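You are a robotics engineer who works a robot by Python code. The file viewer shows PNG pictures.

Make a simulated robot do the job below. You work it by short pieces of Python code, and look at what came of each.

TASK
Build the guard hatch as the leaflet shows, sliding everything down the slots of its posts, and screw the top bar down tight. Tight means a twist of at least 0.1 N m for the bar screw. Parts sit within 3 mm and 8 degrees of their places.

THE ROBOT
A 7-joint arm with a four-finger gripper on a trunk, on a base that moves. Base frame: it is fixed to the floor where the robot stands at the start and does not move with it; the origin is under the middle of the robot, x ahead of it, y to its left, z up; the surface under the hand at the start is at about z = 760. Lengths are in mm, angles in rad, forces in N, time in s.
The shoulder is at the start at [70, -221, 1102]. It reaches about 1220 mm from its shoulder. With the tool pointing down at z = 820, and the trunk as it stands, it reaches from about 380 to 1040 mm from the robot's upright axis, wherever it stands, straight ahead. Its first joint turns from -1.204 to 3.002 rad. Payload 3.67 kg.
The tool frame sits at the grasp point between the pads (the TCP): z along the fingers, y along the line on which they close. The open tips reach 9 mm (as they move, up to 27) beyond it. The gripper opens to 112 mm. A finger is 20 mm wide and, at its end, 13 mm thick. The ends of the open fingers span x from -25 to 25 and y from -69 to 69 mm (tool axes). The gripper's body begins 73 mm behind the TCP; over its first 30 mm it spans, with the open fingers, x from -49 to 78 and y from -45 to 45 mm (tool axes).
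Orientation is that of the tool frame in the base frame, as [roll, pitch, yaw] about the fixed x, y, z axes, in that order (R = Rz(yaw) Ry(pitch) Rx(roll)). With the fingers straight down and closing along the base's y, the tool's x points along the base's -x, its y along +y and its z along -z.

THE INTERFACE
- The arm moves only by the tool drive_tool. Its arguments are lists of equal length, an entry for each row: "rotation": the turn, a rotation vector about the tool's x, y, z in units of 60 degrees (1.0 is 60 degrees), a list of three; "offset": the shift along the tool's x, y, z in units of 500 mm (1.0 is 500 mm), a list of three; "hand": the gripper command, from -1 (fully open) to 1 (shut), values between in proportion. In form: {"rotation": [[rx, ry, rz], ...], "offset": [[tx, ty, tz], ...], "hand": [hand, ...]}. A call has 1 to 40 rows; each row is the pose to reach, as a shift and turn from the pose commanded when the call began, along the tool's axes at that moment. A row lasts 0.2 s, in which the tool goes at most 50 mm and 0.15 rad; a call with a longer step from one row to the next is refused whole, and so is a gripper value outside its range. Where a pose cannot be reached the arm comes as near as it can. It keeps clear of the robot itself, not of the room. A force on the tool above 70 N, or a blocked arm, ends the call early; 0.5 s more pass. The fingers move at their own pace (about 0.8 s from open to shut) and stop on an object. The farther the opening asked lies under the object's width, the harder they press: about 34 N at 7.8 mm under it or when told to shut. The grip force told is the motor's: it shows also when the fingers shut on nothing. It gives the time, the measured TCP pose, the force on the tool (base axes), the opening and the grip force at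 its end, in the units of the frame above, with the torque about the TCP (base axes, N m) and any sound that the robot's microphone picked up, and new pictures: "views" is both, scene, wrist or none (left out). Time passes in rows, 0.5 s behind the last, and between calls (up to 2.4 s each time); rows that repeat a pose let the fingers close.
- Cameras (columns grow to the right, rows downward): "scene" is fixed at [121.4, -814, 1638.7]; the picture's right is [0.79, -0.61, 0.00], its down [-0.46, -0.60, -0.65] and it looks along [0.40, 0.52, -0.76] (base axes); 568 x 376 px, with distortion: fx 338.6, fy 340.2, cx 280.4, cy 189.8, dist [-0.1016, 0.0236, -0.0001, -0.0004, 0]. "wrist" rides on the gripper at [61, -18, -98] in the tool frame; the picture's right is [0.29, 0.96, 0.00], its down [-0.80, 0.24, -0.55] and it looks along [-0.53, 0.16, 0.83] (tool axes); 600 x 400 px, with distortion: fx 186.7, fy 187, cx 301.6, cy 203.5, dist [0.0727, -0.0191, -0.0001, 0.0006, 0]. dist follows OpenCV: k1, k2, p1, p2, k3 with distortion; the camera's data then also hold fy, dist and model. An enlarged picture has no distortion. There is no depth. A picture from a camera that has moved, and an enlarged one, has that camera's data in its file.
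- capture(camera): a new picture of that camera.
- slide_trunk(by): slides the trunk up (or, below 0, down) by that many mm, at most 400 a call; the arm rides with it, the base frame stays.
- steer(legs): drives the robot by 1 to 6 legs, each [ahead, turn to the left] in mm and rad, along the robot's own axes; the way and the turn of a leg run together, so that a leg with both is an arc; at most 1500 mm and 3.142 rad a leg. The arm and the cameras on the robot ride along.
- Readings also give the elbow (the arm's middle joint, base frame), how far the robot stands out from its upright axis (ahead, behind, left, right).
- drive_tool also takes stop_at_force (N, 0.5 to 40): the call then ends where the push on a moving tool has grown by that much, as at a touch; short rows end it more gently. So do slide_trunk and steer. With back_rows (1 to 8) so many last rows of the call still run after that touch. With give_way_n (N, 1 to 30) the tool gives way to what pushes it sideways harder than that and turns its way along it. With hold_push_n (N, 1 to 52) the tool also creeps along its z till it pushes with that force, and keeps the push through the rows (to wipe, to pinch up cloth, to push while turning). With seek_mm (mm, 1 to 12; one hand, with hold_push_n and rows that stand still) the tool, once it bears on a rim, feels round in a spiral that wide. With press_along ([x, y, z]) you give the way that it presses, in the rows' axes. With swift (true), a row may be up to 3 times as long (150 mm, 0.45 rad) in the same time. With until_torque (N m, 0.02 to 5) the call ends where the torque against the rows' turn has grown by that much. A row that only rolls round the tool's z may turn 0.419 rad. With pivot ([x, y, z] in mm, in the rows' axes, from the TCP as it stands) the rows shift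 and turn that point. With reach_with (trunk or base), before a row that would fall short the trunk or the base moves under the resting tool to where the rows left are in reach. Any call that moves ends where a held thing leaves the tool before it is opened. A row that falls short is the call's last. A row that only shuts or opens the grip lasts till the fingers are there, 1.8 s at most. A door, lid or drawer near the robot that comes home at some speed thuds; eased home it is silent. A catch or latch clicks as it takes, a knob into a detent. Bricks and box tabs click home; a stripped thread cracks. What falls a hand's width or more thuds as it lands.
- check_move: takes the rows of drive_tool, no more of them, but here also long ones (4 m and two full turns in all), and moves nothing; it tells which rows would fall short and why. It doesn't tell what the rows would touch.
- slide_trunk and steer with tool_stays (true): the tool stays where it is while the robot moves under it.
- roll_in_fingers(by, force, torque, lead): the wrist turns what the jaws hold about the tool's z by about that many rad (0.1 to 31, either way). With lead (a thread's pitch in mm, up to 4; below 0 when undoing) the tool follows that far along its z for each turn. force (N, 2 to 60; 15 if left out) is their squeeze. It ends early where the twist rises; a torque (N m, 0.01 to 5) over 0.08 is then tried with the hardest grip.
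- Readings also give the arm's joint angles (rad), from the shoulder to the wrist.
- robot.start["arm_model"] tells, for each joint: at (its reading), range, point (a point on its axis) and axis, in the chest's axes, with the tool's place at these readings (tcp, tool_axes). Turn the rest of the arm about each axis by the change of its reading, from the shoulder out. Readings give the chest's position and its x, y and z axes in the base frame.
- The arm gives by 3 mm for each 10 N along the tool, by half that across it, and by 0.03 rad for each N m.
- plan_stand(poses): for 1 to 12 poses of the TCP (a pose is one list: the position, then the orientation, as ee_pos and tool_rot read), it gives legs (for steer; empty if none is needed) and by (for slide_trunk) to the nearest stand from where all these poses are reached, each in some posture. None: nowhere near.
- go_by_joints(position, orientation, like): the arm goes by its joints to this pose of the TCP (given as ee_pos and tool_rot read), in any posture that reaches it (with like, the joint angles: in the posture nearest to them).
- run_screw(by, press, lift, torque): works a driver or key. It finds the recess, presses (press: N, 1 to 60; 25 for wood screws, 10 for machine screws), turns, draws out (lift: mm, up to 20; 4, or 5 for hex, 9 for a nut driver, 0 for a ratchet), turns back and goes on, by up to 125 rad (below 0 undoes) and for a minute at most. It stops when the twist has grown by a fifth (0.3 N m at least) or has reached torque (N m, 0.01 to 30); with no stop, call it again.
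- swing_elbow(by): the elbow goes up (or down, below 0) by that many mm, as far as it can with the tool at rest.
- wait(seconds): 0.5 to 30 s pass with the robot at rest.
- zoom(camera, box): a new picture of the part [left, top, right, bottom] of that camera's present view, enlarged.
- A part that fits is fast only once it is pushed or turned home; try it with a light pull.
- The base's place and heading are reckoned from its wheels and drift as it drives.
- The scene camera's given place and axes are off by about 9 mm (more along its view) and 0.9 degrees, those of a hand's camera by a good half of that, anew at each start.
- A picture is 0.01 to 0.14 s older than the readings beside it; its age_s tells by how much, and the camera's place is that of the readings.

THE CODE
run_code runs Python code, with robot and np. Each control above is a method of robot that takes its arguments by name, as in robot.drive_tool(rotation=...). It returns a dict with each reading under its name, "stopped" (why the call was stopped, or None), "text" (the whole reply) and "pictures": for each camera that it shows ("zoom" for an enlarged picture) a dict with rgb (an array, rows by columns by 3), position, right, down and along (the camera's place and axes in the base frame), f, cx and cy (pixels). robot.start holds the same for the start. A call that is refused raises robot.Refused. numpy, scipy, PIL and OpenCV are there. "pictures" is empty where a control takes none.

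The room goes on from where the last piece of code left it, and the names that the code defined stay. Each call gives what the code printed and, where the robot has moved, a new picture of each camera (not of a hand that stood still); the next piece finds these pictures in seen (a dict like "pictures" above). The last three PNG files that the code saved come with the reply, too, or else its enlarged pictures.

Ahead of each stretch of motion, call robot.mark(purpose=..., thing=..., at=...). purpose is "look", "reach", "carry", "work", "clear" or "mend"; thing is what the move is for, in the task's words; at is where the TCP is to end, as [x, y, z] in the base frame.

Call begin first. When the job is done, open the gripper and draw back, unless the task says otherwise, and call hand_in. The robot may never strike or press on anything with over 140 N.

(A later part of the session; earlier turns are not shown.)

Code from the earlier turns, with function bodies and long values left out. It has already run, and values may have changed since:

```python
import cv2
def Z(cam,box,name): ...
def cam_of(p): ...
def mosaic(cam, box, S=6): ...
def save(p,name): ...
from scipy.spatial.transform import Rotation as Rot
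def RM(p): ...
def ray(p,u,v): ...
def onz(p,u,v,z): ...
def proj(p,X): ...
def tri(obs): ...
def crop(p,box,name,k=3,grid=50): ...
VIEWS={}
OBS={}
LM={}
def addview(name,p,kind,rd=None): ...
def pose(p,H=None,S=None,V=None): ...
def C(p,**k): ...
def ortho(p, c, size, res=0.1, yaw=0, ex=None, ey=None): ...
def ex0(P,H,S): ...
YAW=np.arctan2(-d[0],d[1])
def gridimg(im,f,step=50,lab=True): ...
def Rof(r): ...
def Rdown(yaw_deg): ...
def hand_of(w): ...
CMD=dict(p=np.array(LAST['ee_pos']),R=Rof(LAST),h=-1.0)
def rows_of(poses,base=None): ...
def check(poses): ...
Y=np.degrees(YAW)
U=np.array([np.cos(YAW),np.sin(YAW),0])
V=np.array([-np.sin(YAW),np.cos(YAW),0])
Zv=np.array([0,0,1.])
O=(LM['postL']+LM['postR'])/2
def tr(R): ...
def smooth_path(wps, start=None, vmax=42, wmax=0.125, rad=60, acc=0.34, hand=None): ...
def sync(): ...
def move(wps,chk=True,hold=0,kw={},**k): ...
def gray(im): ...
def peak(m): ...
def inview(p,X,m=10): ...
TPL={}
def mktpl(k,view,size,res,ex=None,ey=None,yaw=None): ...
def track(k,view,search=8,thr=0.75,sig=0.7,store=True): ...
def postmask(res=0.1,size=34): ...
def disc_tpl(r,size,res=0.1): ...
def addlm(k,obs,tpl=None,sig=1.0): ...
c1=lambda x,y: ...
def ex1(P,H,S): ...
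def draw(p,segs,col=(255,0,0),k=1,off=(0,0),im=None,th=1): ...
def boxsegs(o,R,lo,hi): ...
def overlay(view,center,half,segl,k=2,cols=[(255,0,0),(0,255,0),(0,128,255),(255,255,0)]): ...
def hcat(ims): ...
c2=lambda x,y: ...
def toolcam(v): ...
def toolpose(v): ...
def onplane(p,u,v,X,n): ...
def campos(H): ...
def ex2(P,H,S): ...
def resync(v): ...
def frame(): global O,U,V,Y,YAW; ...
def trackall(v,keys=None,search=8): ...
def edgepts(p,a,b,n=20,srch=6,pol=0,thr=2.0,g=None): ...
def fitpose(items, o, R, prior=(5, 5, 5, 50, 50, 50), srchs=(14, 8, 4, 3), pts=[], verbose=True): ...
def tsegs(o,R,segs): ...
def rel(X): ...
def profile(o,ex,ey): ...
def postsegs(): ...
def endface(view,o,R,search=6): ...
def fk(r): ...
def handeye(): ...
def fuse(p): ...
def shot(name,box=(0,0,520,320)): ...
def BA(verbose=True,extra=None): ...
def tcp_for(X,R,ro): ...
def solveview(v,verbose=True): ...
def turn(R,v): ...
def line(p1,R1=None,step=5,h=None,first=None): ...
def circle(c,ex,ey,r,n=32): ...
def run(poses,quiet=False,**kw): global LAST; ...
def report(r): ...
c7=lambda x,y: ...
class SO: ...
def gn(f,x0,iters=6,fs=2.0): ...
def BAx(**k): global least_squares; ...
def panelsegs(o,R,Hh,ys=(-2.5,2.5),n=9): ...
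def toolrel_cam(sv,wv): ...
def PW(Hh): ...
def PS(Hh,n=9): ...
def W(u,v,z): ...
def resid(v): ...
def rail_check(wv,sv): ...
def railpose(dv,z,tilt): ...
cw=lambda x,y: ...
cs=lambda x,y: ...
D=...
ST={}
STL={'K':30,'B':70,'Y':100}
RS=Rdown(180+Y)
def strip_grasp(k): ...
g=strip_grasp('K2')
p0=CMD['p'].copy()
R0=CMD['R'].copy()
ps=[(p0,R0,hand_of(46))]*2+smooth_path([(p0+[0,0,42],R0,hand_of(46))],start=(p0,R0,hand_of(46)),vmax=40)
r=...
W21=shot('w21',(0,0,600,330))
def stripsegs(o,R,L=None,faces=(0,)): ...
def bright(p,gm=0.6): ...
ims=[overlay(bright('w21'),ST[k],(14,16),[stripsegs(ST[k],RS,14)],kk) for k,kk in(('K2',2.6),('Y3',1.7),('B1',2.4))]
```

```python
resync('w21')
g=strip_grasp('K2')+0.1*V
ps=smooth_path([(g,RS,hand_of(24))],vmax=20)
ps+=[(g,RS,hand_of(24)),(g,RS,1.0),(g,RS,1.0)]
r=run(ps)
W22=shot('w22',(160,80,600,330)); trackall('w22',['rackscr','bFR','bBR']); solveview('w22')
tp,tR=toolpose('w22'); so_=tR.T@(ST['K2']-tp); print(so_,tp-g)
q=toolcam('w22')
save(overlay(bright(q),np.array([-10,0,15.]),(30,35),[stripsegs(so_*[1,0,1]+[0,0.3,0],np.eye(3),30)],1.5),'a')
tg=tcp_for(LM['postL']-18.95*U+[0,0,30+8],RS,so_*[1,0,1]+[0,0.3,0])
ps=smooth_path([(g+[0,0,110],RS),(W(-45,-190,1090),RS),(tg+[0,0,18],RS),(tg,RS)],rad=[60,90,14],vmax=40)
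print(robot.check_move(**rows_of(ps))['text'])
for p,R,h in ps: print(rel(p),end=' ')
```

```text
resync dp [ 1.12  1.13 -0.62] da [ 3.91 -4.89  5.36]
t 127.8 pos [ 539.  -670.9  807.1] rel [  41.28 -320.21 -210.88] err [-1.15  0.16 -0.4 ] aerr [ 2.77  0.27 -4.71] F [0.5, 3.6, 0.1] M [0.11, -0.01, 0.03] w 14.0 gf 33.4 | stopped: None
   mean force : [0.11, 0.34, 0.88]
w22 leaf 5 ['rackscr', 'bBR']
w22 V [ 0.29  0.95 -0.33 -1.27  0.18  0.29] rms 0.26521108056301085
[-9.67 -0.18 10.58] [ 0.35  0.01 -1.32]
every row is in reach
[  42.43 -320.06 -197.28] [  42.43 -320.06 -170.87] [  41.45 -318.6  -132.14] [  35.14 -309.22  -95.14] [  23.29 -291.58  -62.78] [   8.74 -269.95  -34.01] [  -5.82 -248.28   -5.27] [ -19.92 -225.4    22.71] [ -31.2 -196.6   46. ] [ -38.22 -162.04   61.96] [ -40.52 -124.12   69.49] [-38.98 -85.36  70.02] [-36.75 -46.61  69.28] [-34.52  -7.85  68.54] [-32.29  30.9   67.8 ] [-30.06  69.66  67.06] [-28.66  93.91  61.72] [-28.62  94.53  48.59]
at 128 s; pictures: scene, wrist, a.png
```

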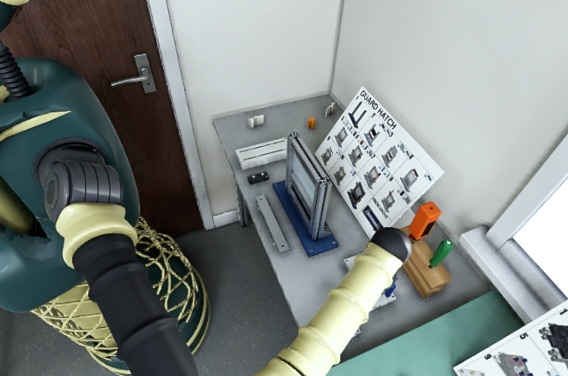

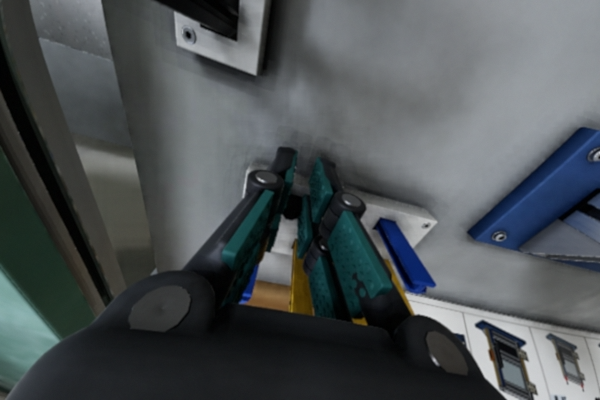

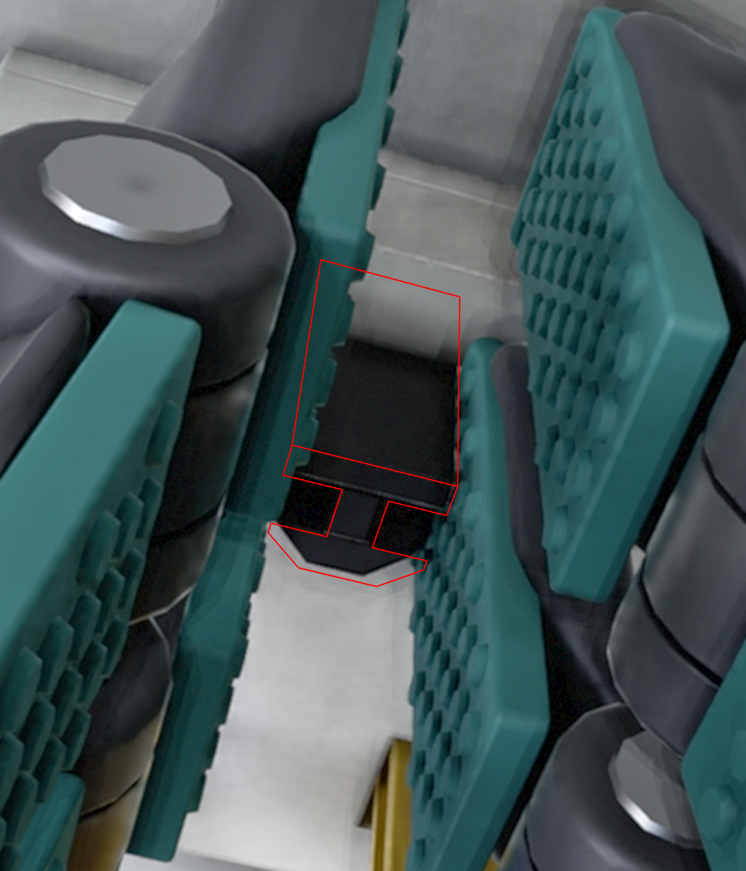

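```python
robot.mark(purpose='carry',thing='black strip',at=(tg+[0,0,-20]).tolist())
r=run(ps)
def findpost(v,k,sides=None):
    # post top by its outline, only where it is seen
    p=C(v); T=TPL[k]; im,f=ortho(p,LM[k],34+8,0.1,YAW)
    m=cv2.matchTemplate(gray(im),T['im'],cv2.TM_CCOEFF_NORMED); x,y,sc=peak(m); return f(x+170,y+170)-LM[k],sc
W23=shot('w23',(0,0,520,330)); trackall('w23',['holeL','sbA','sbB','bFL','prack']); solveview('w23')
S23=addview('s23',mosaic('scene',[270,95,320,150]),'s')
tp,tR=toolpose('w23'); print(tp-CMD['p'],Rot.from_matrix(tR@CMD['R'].T).as_rotvec()*1e3,r['elbow'])
sp=so_*[1,0,1]+[0,0.3,0]; wo=tp+tR@sp; print(rel(wo+tR@[0,0,30])-rel(LM['postL']))
i1=overlay(bright('w23'),LM['postL']-15*U+[0,0,12],(32,40),[postsegs(),stripsegs(wo,tR,30)],1.7)
i2=overlay(bright('s23'),LM['postL']-15*U+[0,0,18],(30,38),[postsegs(),stripsegs(wo,tR,30,(30,))],4.5)
save(hcat([i1,i2]),'a')
```

```text
t 131.8 pos [ 583.5 -253.2 1065.1] rel [-27.    94.26  47.12] err [ 1.5  -0.69 -1.46] aerr [ 0.3  -1.12 -4.71] F [-0.3, -0.5, 0.0] M [0.01, -0.02, -0.04] w 14.0 gf 34.0 | stopped: None
w23 leaf 18 ['holeL', 'sbA', 'sbB', 'bFL', 'prack']
w23 V [ 0.06 -0.   -0.02 -1.75  1.12  0.98] rms 0.5689401789318759
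[ 2.62 -2.   -1.2 ] [-2.01 -0.12 -3.91] [295.8, -634.7, 1329.2]
[-15.86  -1.34   6.8 ]
at 132 s; pictures: scene, wrist, a.png
```

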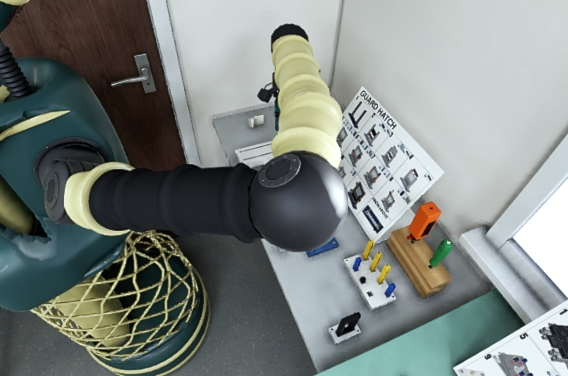

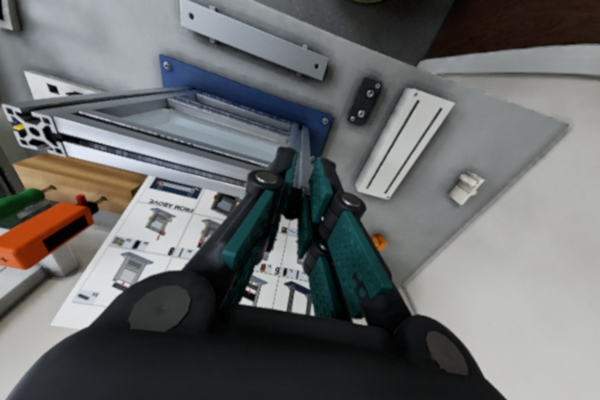

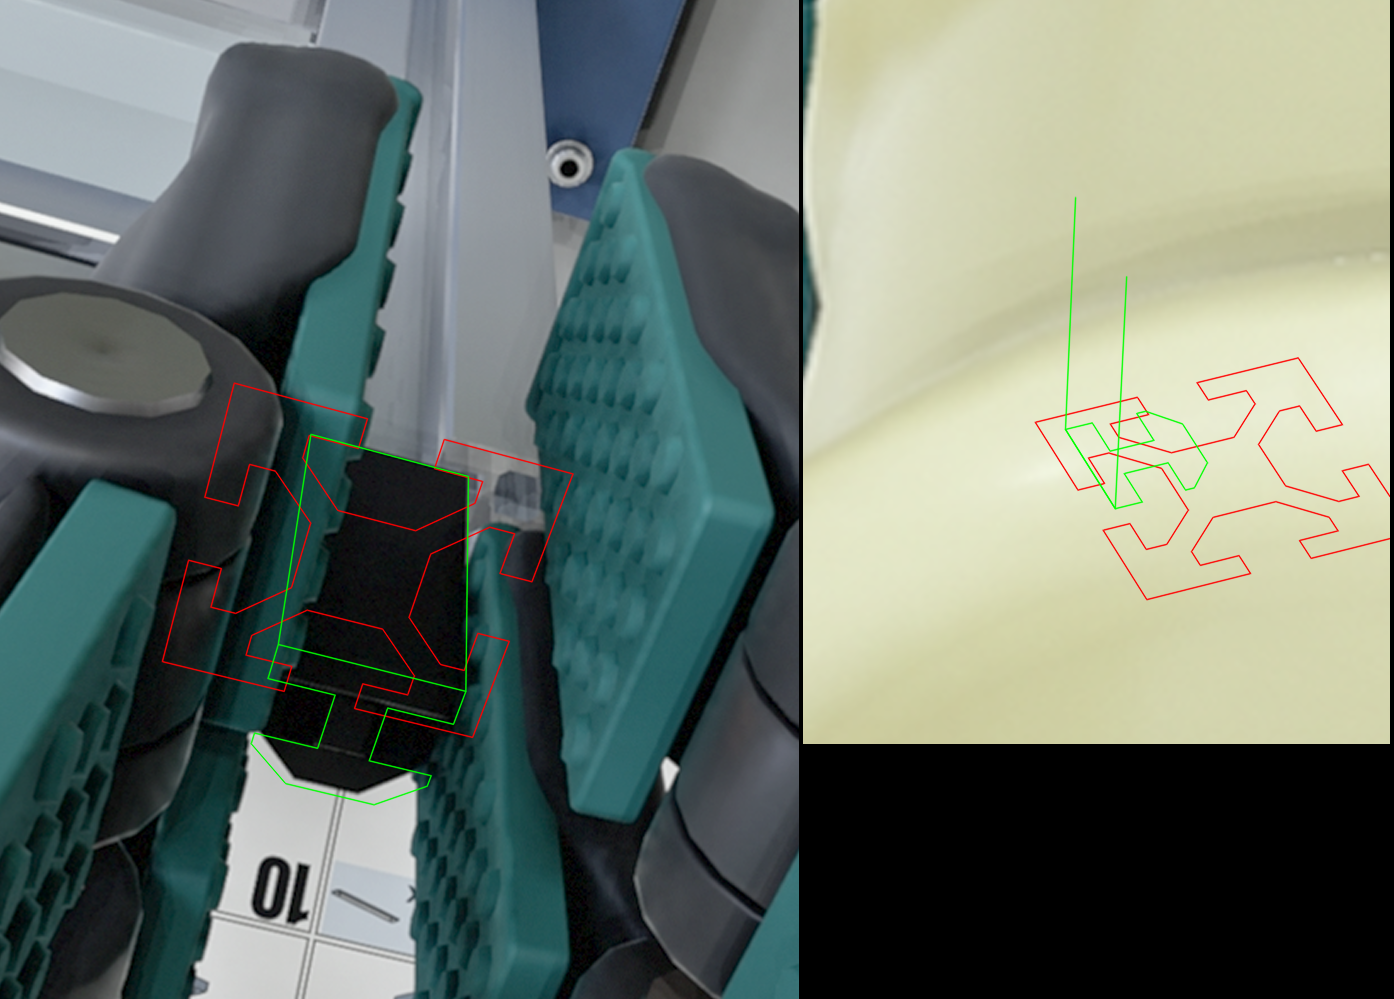

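```python
def topfit(v,o_,L,verbose=True):
    # strip in the hand, from its top face and bottom edge (tool frame)
    q=bright(toolcam(v),0.5)
    segs=[((0,-3,0),(0,5,0),6,0),((0,-2,L),(0,5.5,L),6,0),((-11.3,-2,0),(-11.3,2,0),4,0)]
    return q,segs
resync('w23')
sp=np.array([-9.67,-0.15,10.58]); foot=sp+[0,0,30]
slotLF=LM['postL']-18.95*U
p1=tcp_for(slotLF+[0,0,3],RS,foot); print(p1-CMD['p'])
ps=[((CMD['p']+p1)/2,RS,1.0),(p1,RS,1.0)]+line(p1+[0,0,-15.5],RS,2,first=p1)
r=run(ps,stop_at_force=4)
W24=shot('w24',(140,0,440,330)); trackall('w24',['holeL','sbA','sbB','bFL','prack']); solveview('w24')
tp,tR=toolpose('w24'); wo=tp+tR@sp; print(rel(wo+tR@[0,0,30])-rel(LM['postL']))
save(overlay(bright('w24'),LM['postL']-15*U+[0,0,2],(28,32),[postsegs(),stripsegs(wo,tR,30)],1.4),'a')
```

```text
resync dp [ 2.62 -2.   -1.2 ] da [-2.01 -0.12 -3.91]
[-2.5   2.43 -3.79]
t 133.7 pos [ 582.6 -249.9 1055.1] rel [-28.74  97.2   37.12] err [0.47 2.17 0.  ] aerr [-1.11 -1.77 -2.71] F [2.8, -1.2, 0.5] M [-0.05, -0.09, 0.01] w 14.0 gf 34.0 | stopped: stopped in row 7: the force on the tool changed by as much as was asked; the commanded pose now lies on the row's line, as far along as the tool got
w24 leaf 13 ['holeL', 'sbA', 'sbB', 'bFL', 'prack']
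w24 V [-0.31  0.07 -0.1  -0.98 -0.53 -0.41] rms 0.3534149167179046
[-18.56   0.73  -2.73]
at 134 s; pictures: scene, wrist, a.png
```

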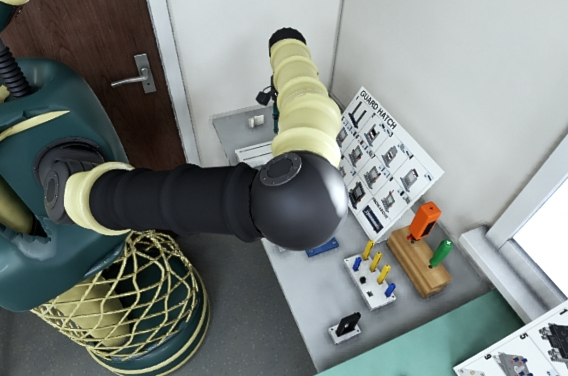

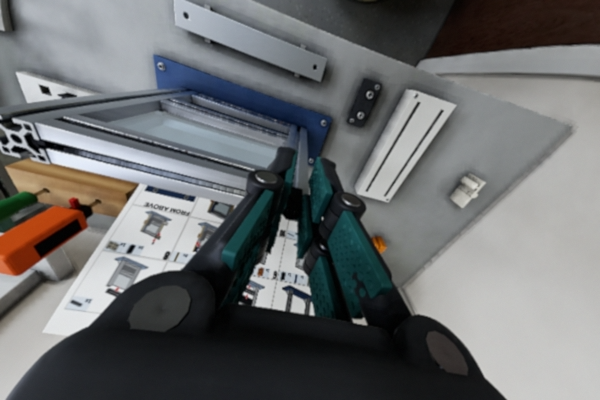

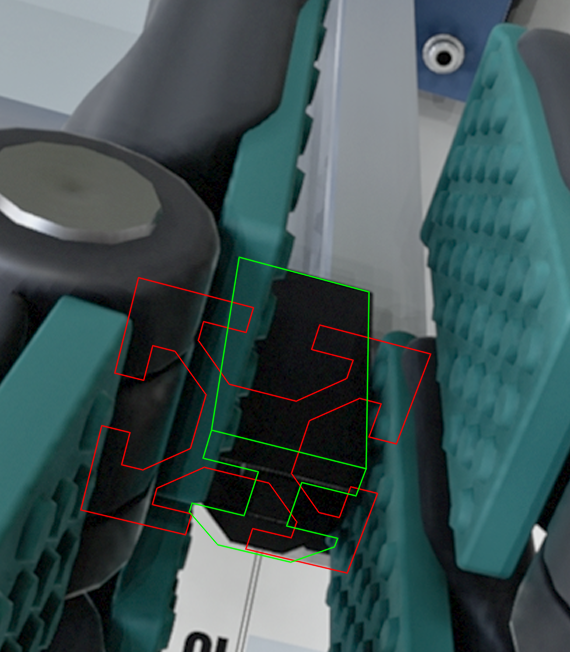

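```python
for v in('w23',):
    print(findpost(v,'postR')); print(track('postR',v,4,0.6,1.0))
p=C('w23'); save(hcat([overlay(p,LM['postR'],(28,28),[postsegs()],1.0),overlay(bright('w23'),LM['postL']-14*U+8*V,(14,12),[postsegs()],3.5)]),'a')
OBS.pop(('w19','holeR'),None)
so=BAx(verbose=['w23','w24'])
tp,tR=toolpose('w24'); print(rel(tp+tR@foot)-rel(LM['postL']),LM['postL'],LM['postR'])
print(robot.wait(seconds=0.5)['mean force'] if False else '')
```

```text
(array([-0.34,  0.49,  0.  ]), 0.867656946182251)
(array([ 558.85, -442.18, 1017.97]), 0.867656946182251)
H [ 4.14 -1.69 -0.05 -8.01 -8.92 -6.68] S [  5.19   3.32   0.34   0.88   7.62 -19.36] cam [ 65.32 -14.89 -96.24]
w23 [ 0.21 -0.19  0.11 -1.06  1.56  1.  ] n 24 rms 0.37 {}
w24 [-0.26 -0.07 -0.03 -0.38 -0.45 -0.36] n 18 rms 0.13 {}
held []
dx 0.0 sdH [0.24 0.8  1.17 0.59 0.66 0.82]
frame [ 584.37 -351.22 1017.77] -15.444 189.85
[-18.43   0.53  -2.45] [ 609.65 -259.73 1017.78] [ 559.1  -442.72 1017.76]
at 134 s; pictures: a.png
```

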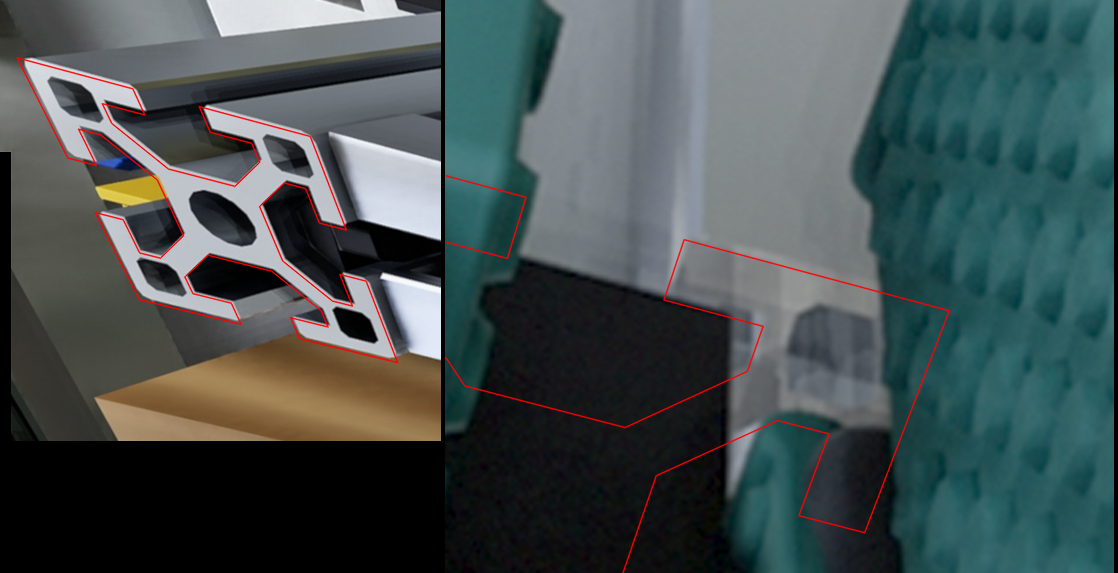

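```python
p1=CMD['p']+0.75*U-0.3*V
ps=[(p1,RS,1.0)]+line(p1+[0,0,-9.5],RS,2,first=p1)+[(p1+[0,0,-9.5],RS,1.0)]
r=run(ps,stop_at_force=6)
print(rel(np.array(r['ee_pos'])+RS@foot)-rel(LM['postL']))
save(np.zeros((8,8,3),np.uint8),'a')
```

```text
t 135.2 pos [ 581.8 -250.3 1047. ] rel [-29.36  96.59  29.23] err [-0.97  2.26  1.4 ] aerr [-1.11 -1.77 -2.71] F [3.2, -1.5, 1.7] M [-0.03, -0.08, 0.0] w 14.0 gf 33.5 | stopped: None
[-19.69   1.53 -11.36]
at 135 s; pictures: scene, wrist, a.png
```

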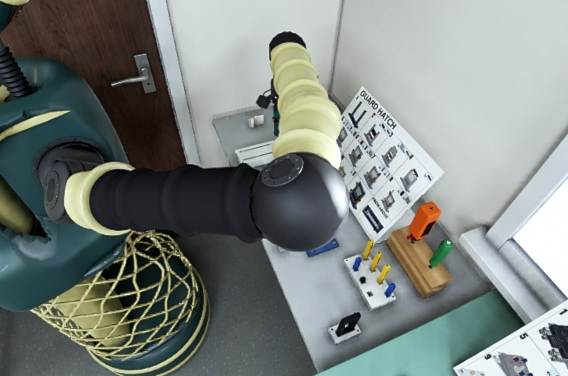

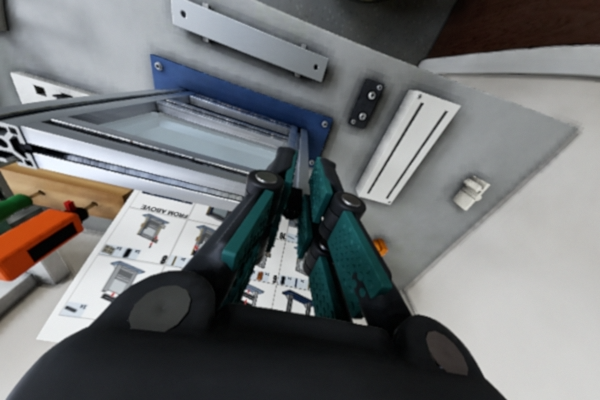

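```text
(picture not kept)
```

```python
robot.mark(purpose='clear',thing='black strip',at=(CMD['p']+[0,0,25]).tolist())
p0=CMD['p'].copy()
r=run([(p0,RS,hand_of(24))]*2+[(p0+[0,0,8],RS,hand_of(24)),(p0+[0,0,22],RS,hand_of(24))])
print(r['text'])
W25=shot('w25',(200,60,420,260)); 
save(overlay(bright('w25',0.8),LM['postL']-15*U+[0,0,-60],(50,70),[],1.4),'a')
```

```text
t 136.7 pos [ 581.8 -251.  1068.4] rel [-29.17  95.92  50.63] err [-0.97  1.56  0.8 ] aerr [ 4.37  6.05 -3.72] F [-0.8, -0.4, -0.9] M [-0.02, 0.01, -0.03] w 23.9 gf 0.0 | stopped: None
clock: 136.7
ee_pos: [581.8, -251.0, 1068.4]
tool_rot: [3.139, -0.007, 2.869]
ft_force: [-0.8, -0.4, -0.9]
moment: [-0.02, 0.01, -0.03]
width: 23.9
grasp_force: 0.0
joint angles: [2.438, 0.97, 0.946, 2.138, -1.112, -1.449, 1.262]
elbow: [294.4, -632.4, 1332.3]
joints allow a turn about the tool's z of: [3.142, -4.363]
trunk travel left (down, up): [-552.0, 288.0]
robot x, y, heading: [0.2, 4.0, -0.001]
stands out: [640.0, 280.0, 300.0, 727.0]
chest position: [0.5, 0.2, 1102.6]
chest axes: [[1.0, 0.0, 0.0], [0.0, 1.0, 0.0003], [0.0, -0.0003, 1.0]]
at 137 s; pictures: scene, wrist, a.png
```

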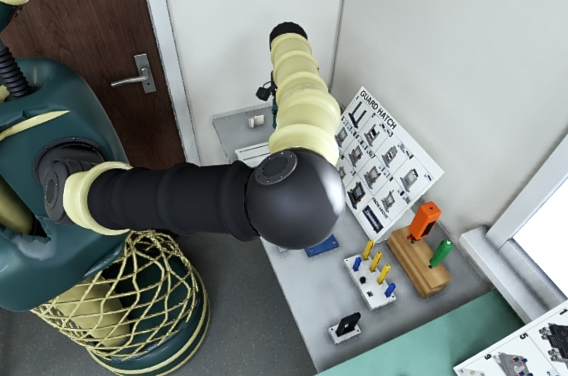

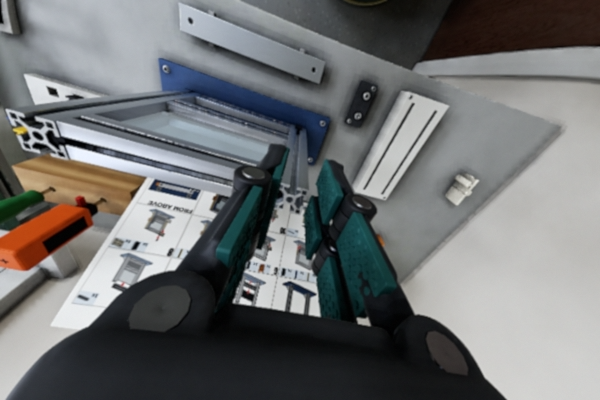

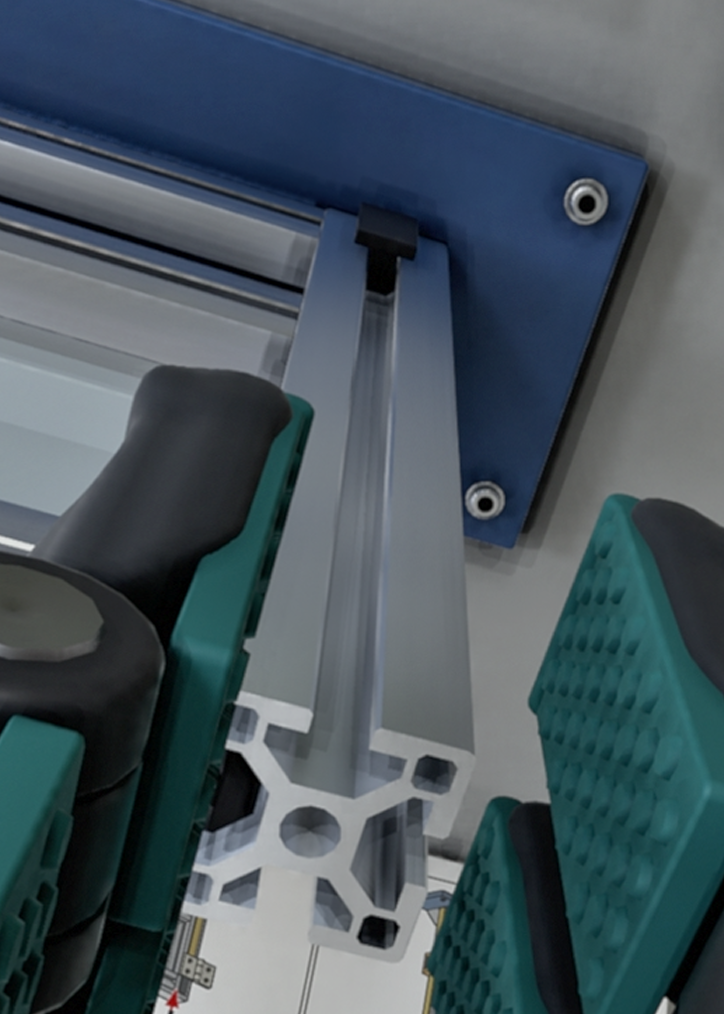

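```python
NV=[25]
KEYS=['holeL','holeR','sbA','sbB','bFL','bBL','bFR','bBR','prack','rackscr']
def look(box=(0,0,600,330),keys=KEYS,rs=True):
    NV[0]+=1; v='w%d'%NV[0]; shot(v,box); trackall(v,keys); solveview(v,False)
    bad=[k for k,e in resid(v).items() if np.hypot(*e)>2.5]
    for k in bad: OBS.pop((v,k))
    solveview(v)
    if bad: print('dropped',bad)
    if rs: resync(v)
    return v
trackall('w25',KEYS); solveview('w25'); print(findpost('w25','postL')); track('postL','w25',4,0.55,1.0)
so=BAx(verbose=['w25']); RS=Rdown(180+Y); resync('w25')
def pick_strip(k,via):
    name={'K':'black strip','B':'blue strip','Y':'yellow strip'}[k[0]]
    g=strip_grasp(k)+0.1*V
    robot.mark(purpose='reach',thing=name,at=g.tolist())
    r=move(via+[(g+[0,0,120],RS,hand_of(24)),(g+[0,0,36],RS,hand_of(24))],rad=70)
    v=look()
    ps=smooth_path([(g,RS,hand_of(23))],vmax=20)+[(g,RS,hand_of(23)),(g,RS,1.0),(g,RS,1.0)]
    r=run(ps); assert 12<r['width']<15.5 and not r['stopped']
    v=look((160,40,600,330),rs=False)
    tp,tR=toolpose(v); sp=tR.T@(ST[k]-tp); print('in hand',sp)
    return g,sp*[1,0,1]+[0,-0.1,0],v
def carry_strip(k,g,sp,slot,R,via):
    name={'K':'black strip','B':'blue strip','Y':'yellow strip'}[k[0]]; L=STL[k[0]]
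    tg=tcp_for(slot+[0,0,L+8],R,sp)
    robot.mark(purpose='carry',thing=name,at=[tg[0],tg[1],O[2]+29.5])
    r=move([(g+[0,0,70],RS)]+via(tg)+[(tg+[0,0,16],R),(tg,R)],rad=[35]+[70]*len(via(tg))+[14],vmax=40)
    v=look(); tp,tR=toolpose(v); wo=tp+tR@sp; print('foot',rel(wo+tR@[0,0,L])-rel(slot),'elbow',r['elbow'])
    return v
g,sp,v0=pick_strip('B1',[(W(-40,-130,1075),RS,hand_of(24))])
slot=LM['postR']-18.3*U
v=carry_strip('B1',g,sp,slot,RS,lambda tg:[(tg-70*V+[0,0,20],RS)])
def show_strip(v,sp,L,slot,Rr=np.eye(3)):
    tp,tR=toolpose(v); wo=tp+tR@sp
    i1=overlay(bright(v,0.75),slot+[0,0,25],(30,48),[postsegs(),stripsegs(wo,tR@Rr,L)],1.6)
    sv='s'+v[1:]; c=proj(dict(robot.start['pictures']['scene']),slot)[0]
    addview(sv,mosaic('scene',[c[0]-45,c[1]-45,c[0]+30,c[1]+5]),'s')
    i2=overlay(bright(sv,0.8),slot+[0,0,20],(30,42),[postsegs(),stripsegs(wo,tR@Rr,L,(L,))],4)
    save(hcat([i1,i2]),'a')
show_strip(v,sp,70,slot)
```

```text
w25 leaf 8 ['holeL', 'sbA', 'sbB', 'bFL', 'bBL', 'prack']
w25 V [-0.55 -0.08  0.39  0.2   0.17 -0.02] rms 0.179330722536841
(array([ 0.15, -0.04,  0.  ]), 0.40315672755241394)
H [ 4.11 -1.71 -0.05 -7.99 -8.91 -6.64] S [  5.22   3.31   0.41   0.86   7.63 -19.33] cam [ 65.33 -14.93 -96.23]
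w25 [-0.49 -0.06  0.36  0.15  0.16 -0.02] n 14 rms 0.14 {}
held []
dx 0.0 sdH [0.23 0.8  1.17 0.57 0.65 0.81]
frame [ 584.41 -351.24 1017.74] -15.446 189.84
resync dp [-1.09  0.41  1.36] da [ 4.55  4.56 -3.5 ]
t 139.9 pos [ 561.3 -595.2  877.5] rel [  42.7  -241.3  -140.24] err [ 0.06 -1.33  0.9 ] aerr [-2.93  2.89 -1.  ] F [-0.2, 0.6, -1.0] M [0.03, 0.01, 0.0] w 23.9 gf 0.1 | stopped: None
w26 leaf 12 ['bFR', 'bBR']
w26 V [-0.58  0.13  0.21 -0.23  0.44 -0.95] rms 0.5149757131887908
resync dp [ 1.03 -1.29  0.32] da [-2.76  2.39 -1.69]
t 141.7 pos [ 561.4 -592.3  839.6] rel [  42.02 -238.48 -178.14] err [ 0.16  1.57 -1.  ] aerr [ 1.98 -2.61  8.  ] F [-0.6, -0.2, 1.1] M [-0.01, -0.02, 0.0] w 13.8 gf 33.8 | stopped: None
   mean force : [-0.09, 0.54, 0.81]
w27 leaf 8 ['bFR', 'bBR']
w27 V [ 0.45 -0.15  0.34 -1.13 -0.15 -0.13] rms 0.40119805142404985
in hand [-9.44 -1.09  4.91]
t 144.6 pos [ 533.3 -433.2 1101.3] rel [-27.44 -92.61  83.56] err [0.89 2.05 0.65] aerr [ 2.5  -0.68  7.99] F [0.2, 1.2, -0.7] M [0.0, 0.0, 0.03] w 13.8 gf 33.7 | stopped: None
w28 leaf 10 ['holeL', 'holeR', 'sbA', 'sbB', 'bFL', 'bFR', 'bBR', 'prack', 'rackscr']
w28 V [-0.9  -0.47 -0.48 -1.62  0.34 -0.64] rms 0.321494007569872
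resync dp [-0.58  0.57 -0.45] da [0.18 0.07 7.37]
foot [-0.72  0.48  7.55] elbow [161.7, -722.5, 1214.9]
at 145 s; pictures: scene, wrist, a.png
```

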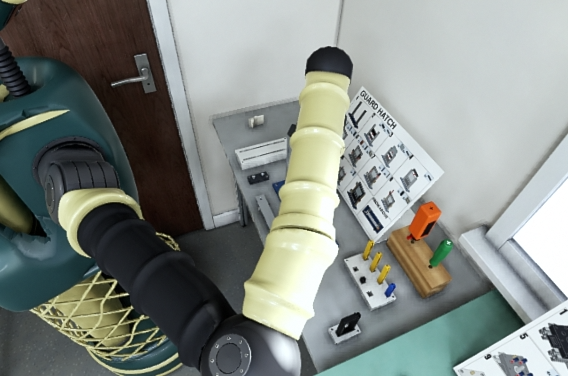

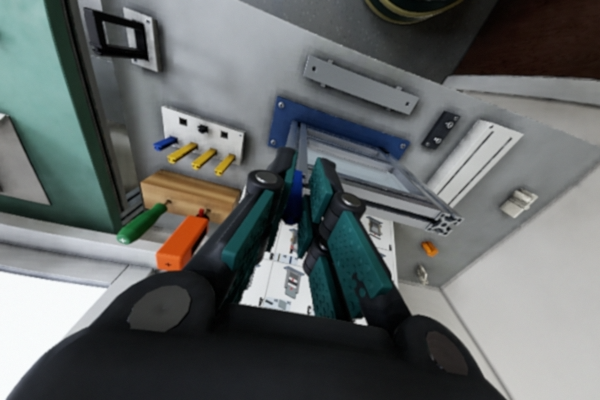

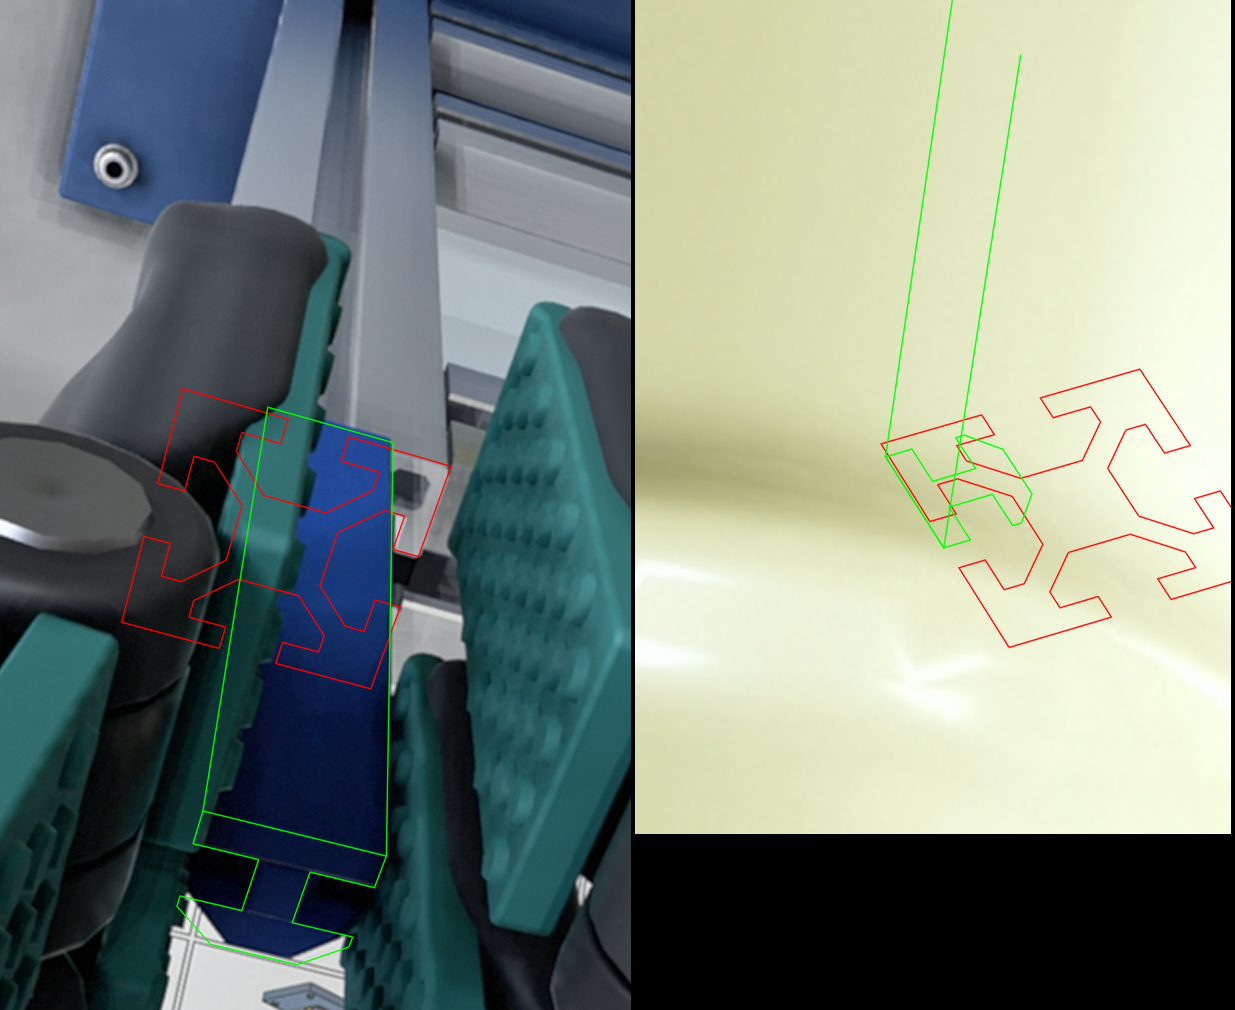

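```python
def insert(foot,post,nrm,R,ztcp=29.5,F=7,d0=18.7,d1=18.25,lat=0):
    # foot: point of the cover's front face at the lower end (tool frame); nrm: outward normal of the post's face
    side=np.cross(Zv,nrm)
    def P(d,z): return tcp_for(post+d*nrm+lat*side+[0,0,z],R,foot)
    p1=P(d0,2.5); p2=P(d0,-1.5); p3=P(d1,-4); p4=p3.copy(); p4[2]=post[2]+ztcp
    ps=[((CMD['p']+p1)/2,R,1.0),(p1,R,1.0)]+line(p2,R,2,first=p1)+line(p3,R,2,first=p2)+line(p4,R,4.5,first=p3)+[(p4,R,1.0)]
    r=run(ps,stop_at_force=F)
    print('foot',rel(np.array(r['ee_pos'])+R@foot)-rel(post)); return r
r=insert(sp+[0.2,0,70],LM['postR'],-U,RS)
save(np.zeros((8,8,3),np.uint8),'a')
```

```text
t 148.1 pos [ 531.6 -434.8 1048. ] rel [-28.65 -94.6   30.26] err [-1.06  0.51  0.77] aerr [ 1.27 -1.39 -1.  ] F [-1.4, 1.5, -0.3] M [0.01, 0.04, 0.03] w 13.8 gf 33.4 | stopped: None
foot [-19.4    0.21 -44.65]
at 148 s; pictures: scene, wrist, a.png
```

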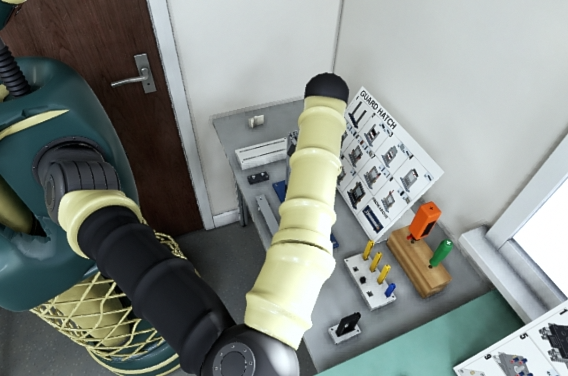

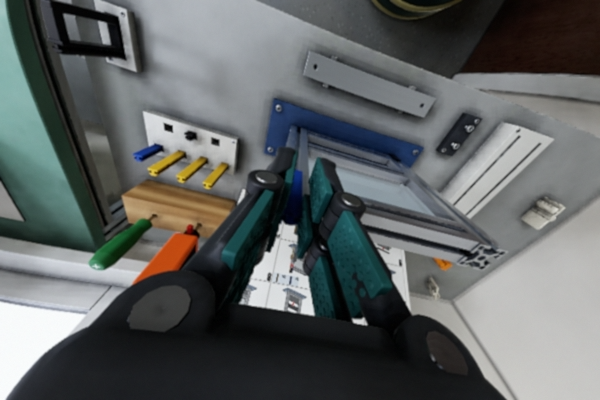

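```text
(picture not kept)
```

```python
def release(name,w=24,up=14):
    robot.mark(purpose='clear',thing=name,at=(CMD['p']+[0,0,up]).tolist())
    p0=CMD['p'].copy(); R0=CMD['R'].copy()
    return run([(p0,R0,hand_of(w))]*2+[(p0+[0,0,up*0.4],R0,hand_of(w)),(p0+[0,0,up],R0,hand_of(w))])
r=release('blue strip')
chk=shot('tmp',(200,80,420,240)); im0=overlay(bright('tmp',0.8),LM['postR']-15*U+[0,0,-60],(45,60),[],1.2); VIEWS.pop('tmp'); save(im0,'b')
g,sp,v0=pick_strip('Y1',[(W(30,-200,1065),RS,hand_of(24))])
RO=Rdown(270+Y); slot=LM['postR']-18.3*V
v=carry_strip('Y1',g,sp,slot,RO,lambda tg:[(tg-75*V+35*U+[0,0,5],Rdown(225))])
show_strip(v,sp,100,slot)
```

```text
t 149.6 pos [ 532.3 -434.2 1062.3] rel [-28.13 -93.84  44.56] err [-0.36  1.11  1.07] aerr [ 0.9  -6.47 -1.  ] F [0.0, 0.2, -0.6] M [-0.04, -0.03, 0.0] w 23.8 gf 0.0 | stopped: None
   heard : thud
t 151.8 pos [ 608.2 -584.3  905.8] rel [  85.   -218.3  -111.94] err [-0.61  1.89 -0.8 ] aerr [-0.5  -4.01 -1.  ] F [-0.2, -0.2, -0.6] M [0.01, 0.0, -0.01] w 23.8 gf 0.1 | stopped: None
w29 leaf 19 ['bBL', 'bFR', 'bBR', 'rackscr']
w29 V [-0.42  0.22  0.39 -0.56  2.38  0.69] rms 0.3379436137383194
resync dp [0.32 1.32 1.02] da [-0.68 -1.11 -1.3 ]
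t 153.7 pos [ 608.6 -586.2  869.7] rel [  85.89 -220.03 -148.04] err [-0.21 -0.01 -0.9 ] aerr [ 0.57 -0.16 -1.01] F [-0.5, -0.4, -1.3] M [0.01, -0.03, 0.05] w 14.0 gf 33.4 | stopped: None
   mean force : [0.28, -0.02, 0.12]
w30 leaf 15 ['bBR', 'rackscr']
w30 V [ 0.08  0.18 -0.26  0.6  -0.58  0.71] rms 0.3542435693155065
in hand [-9.72  0.49  4.3 ]
t 157.6 pos [ 550.5 -471.7 1128.6] rel [  -0.6  -125.14  110.86] err [-1.07 -1.99 -1.43] aerr [ 2.09  0.04 -1.62] F [0.1, 0.2, 0.2] M [0.01, 0.0, 0.02] w 14.0 gf 34.1 | stopped: None
w31 leaf 51 ['holeR', 'bFR', 'bBR', 'rackscr']
w31 V [-0.31  0.07  0.33  0.18  2.32  0.87] rms 0.40332504101906247
resync dp [-0.51 -1.42 -0.3 ] da [ 2.21  2.45 -1.68]
foot [-0.4  -1.35  7.71] elbow [162.4, -718.2, 1217.2]
at 158 s; pictures: scene, wrist, b.png, a.png
```

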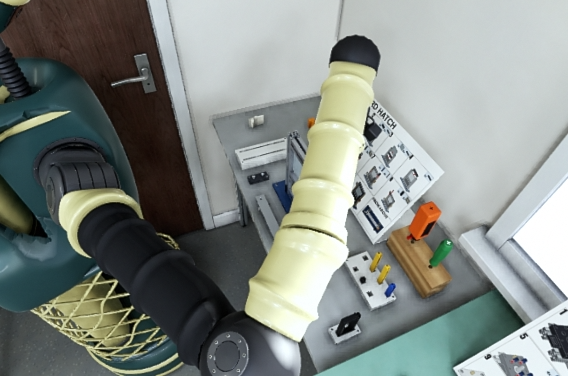

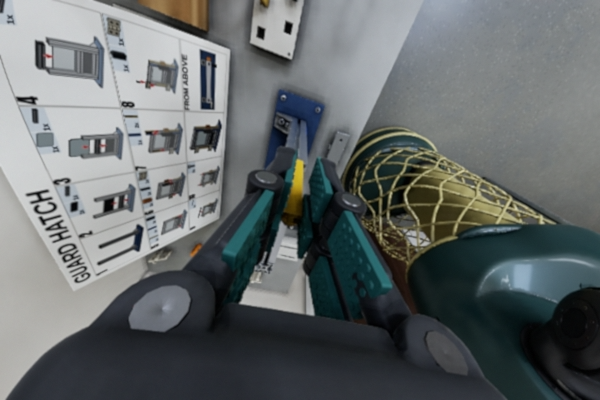

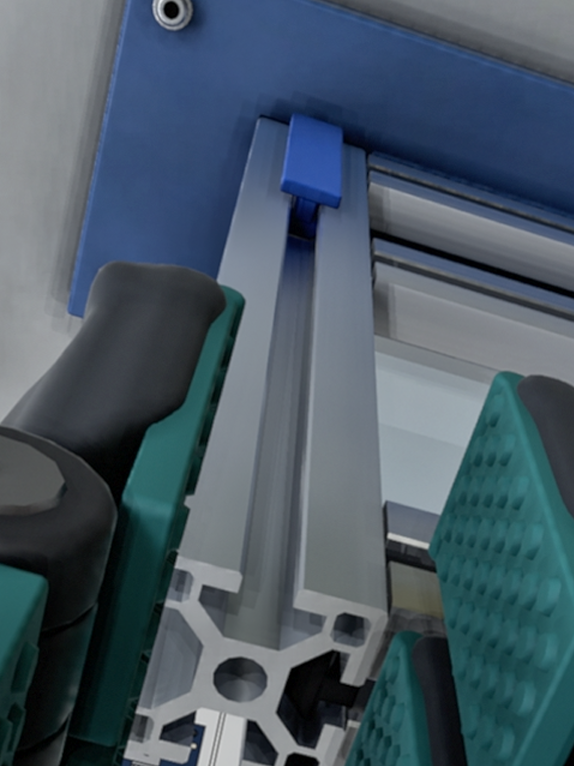

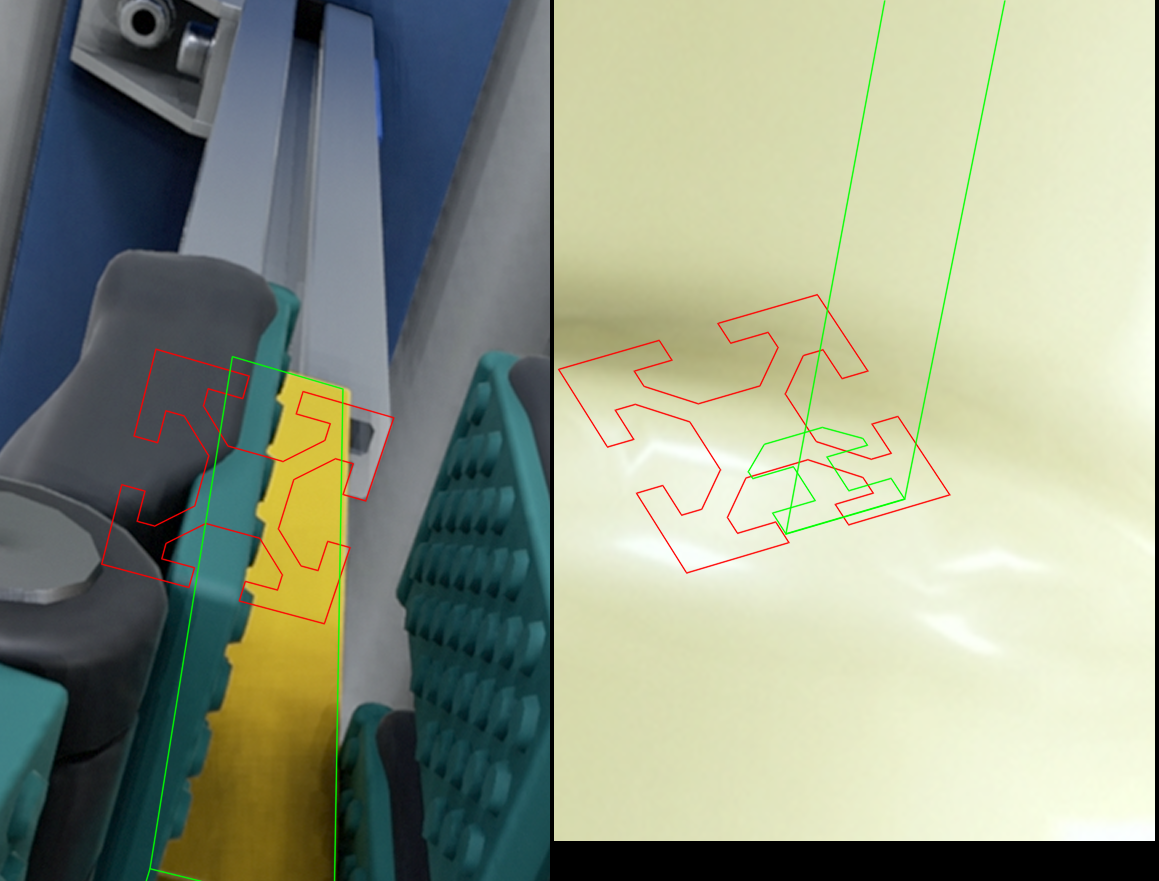

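```python
r=insert(sp+[0.1,0.5,100],LM['postR'],-V,RO)
# meanwhile measure the handle, the catch and the hinges from the views so far
ims=[]
hc=W(-75,-385,865)
for v in('w28','s1'):
    im,ff=ortho(bright(v,0.5),hc,(110,110),0.2,YAW); ims.append(gridimg(im,0))
save(hcat(ims),'a'); print(rel(ff(0,0)))
```

```text
t 162.3 pos [ 551.1 -470.6 1046.5] rel [  -0.32 -123.92   28.76] err [-0.99 -0.9  -0.73] aerr [-3.42 -4.86 -1.61] F [-0.8, -0.3, -0.5] M [0.01, -0.01, -0.02] w 14.0 gf 33.8 | stopped: None
foot [ -0.72 -19.38 -75.53]
[ -20.   -330.   -152.74]
at 162 s; pictures: scene, wrist, a.png
```

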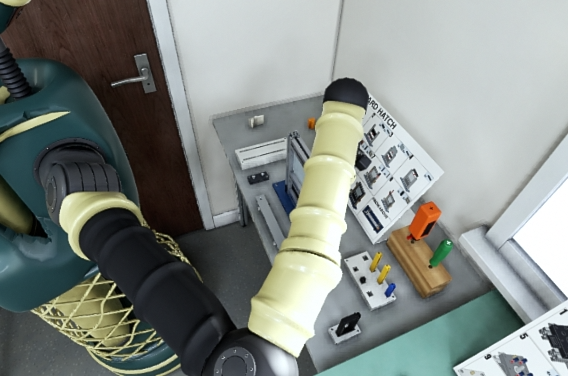

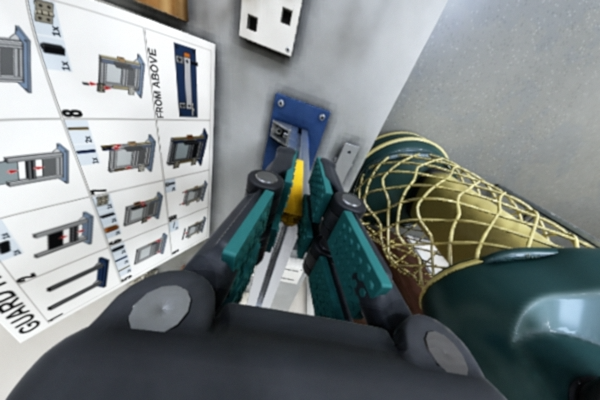

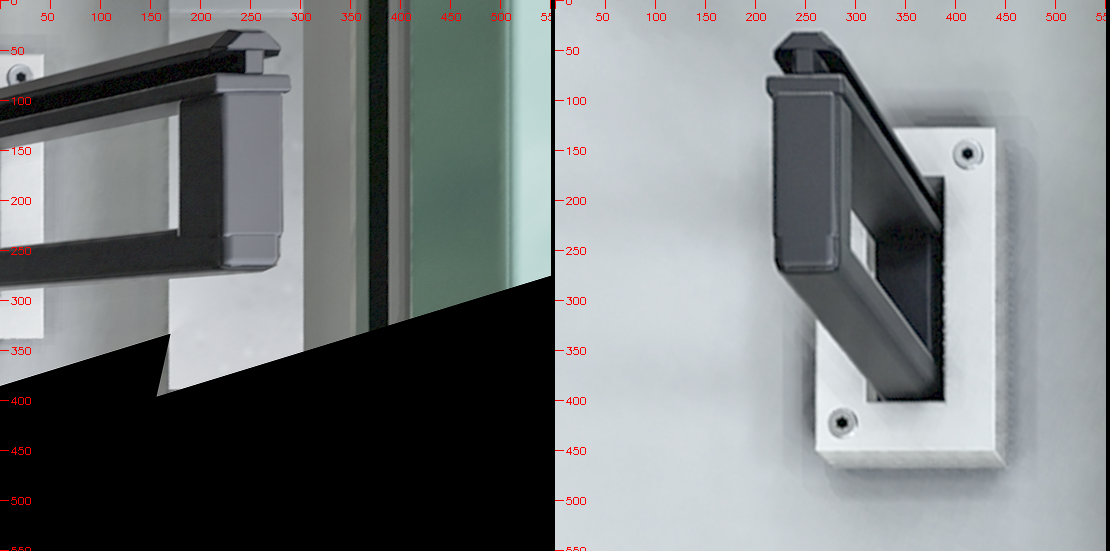

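```python
r=release('yellow strip')
chk=shot('tmp',(220,60,400,240)); im0=overlay(bright('tmp',0.8),LM['postR']-15*V+[0,0,-60],(35,60),[],1.0); VIEWS.pop('tmp')
hb=W(-35,-380,865.6)   # top centre of the handle's back face
g=hb-31.1*U+[0,0,7]
robot.mark(purpose='reach',thing='handle',at=g.tolist())
r=move([(W(-25,-230,1060),Rdown(215),hand_of(26)),(g+[0,0,120],RS,hand_of(26)),(g+[0,0,40],RS,hand_of(26))],rad=70)
v=look()
im,ff=ortho(bright(v,0.5),hb-15*U,(40,70),0.1,YAW)
save(hcat([im0,gridimg(im,0)]),'a'); print(rel(ff(0,0)),im.shape,r['elbow'])
```

```text
t 163.8 pos [ 552.6 -469.5 1060.9] rel [   0.83 -122.46   43.16] err [ 0.51  0.2  -0.33] aerr [-1.5  -5.39 -3.62] F [0.5, -0.3, -1.2] M [0.04, -0.02, -0.01] w 23.8 gf 0.1 | stopped: None
t 168.4 pos [ 420.6 -698.1  913.6] rel [ -65.51 -377.96 -104.14] err [1.11 1.81 1.  ] aerr [ 0.74 -3.31  3.  ] F [-0.2, 0.8, -0.5] M [0.01, 0.0, -0.03] w 25.0 gf 0.1 | stopped: None
w32 leaf 12 ['holeR', 'bFL', 'bFR', 'bBR']
w32 V [-0.04  0.22 -0.09 -0.07  0.07 -0.48] rms 0.3007669075777385
resync dp [1.71 1.53 1.56] da [-0.64 -4.06  1.12]
[ -15.   -360.   -152.14] (701, 401, 3) [-47.4, -723.5, 1031.4]
at 168 s; pictures: scene, wrist, a.png
```

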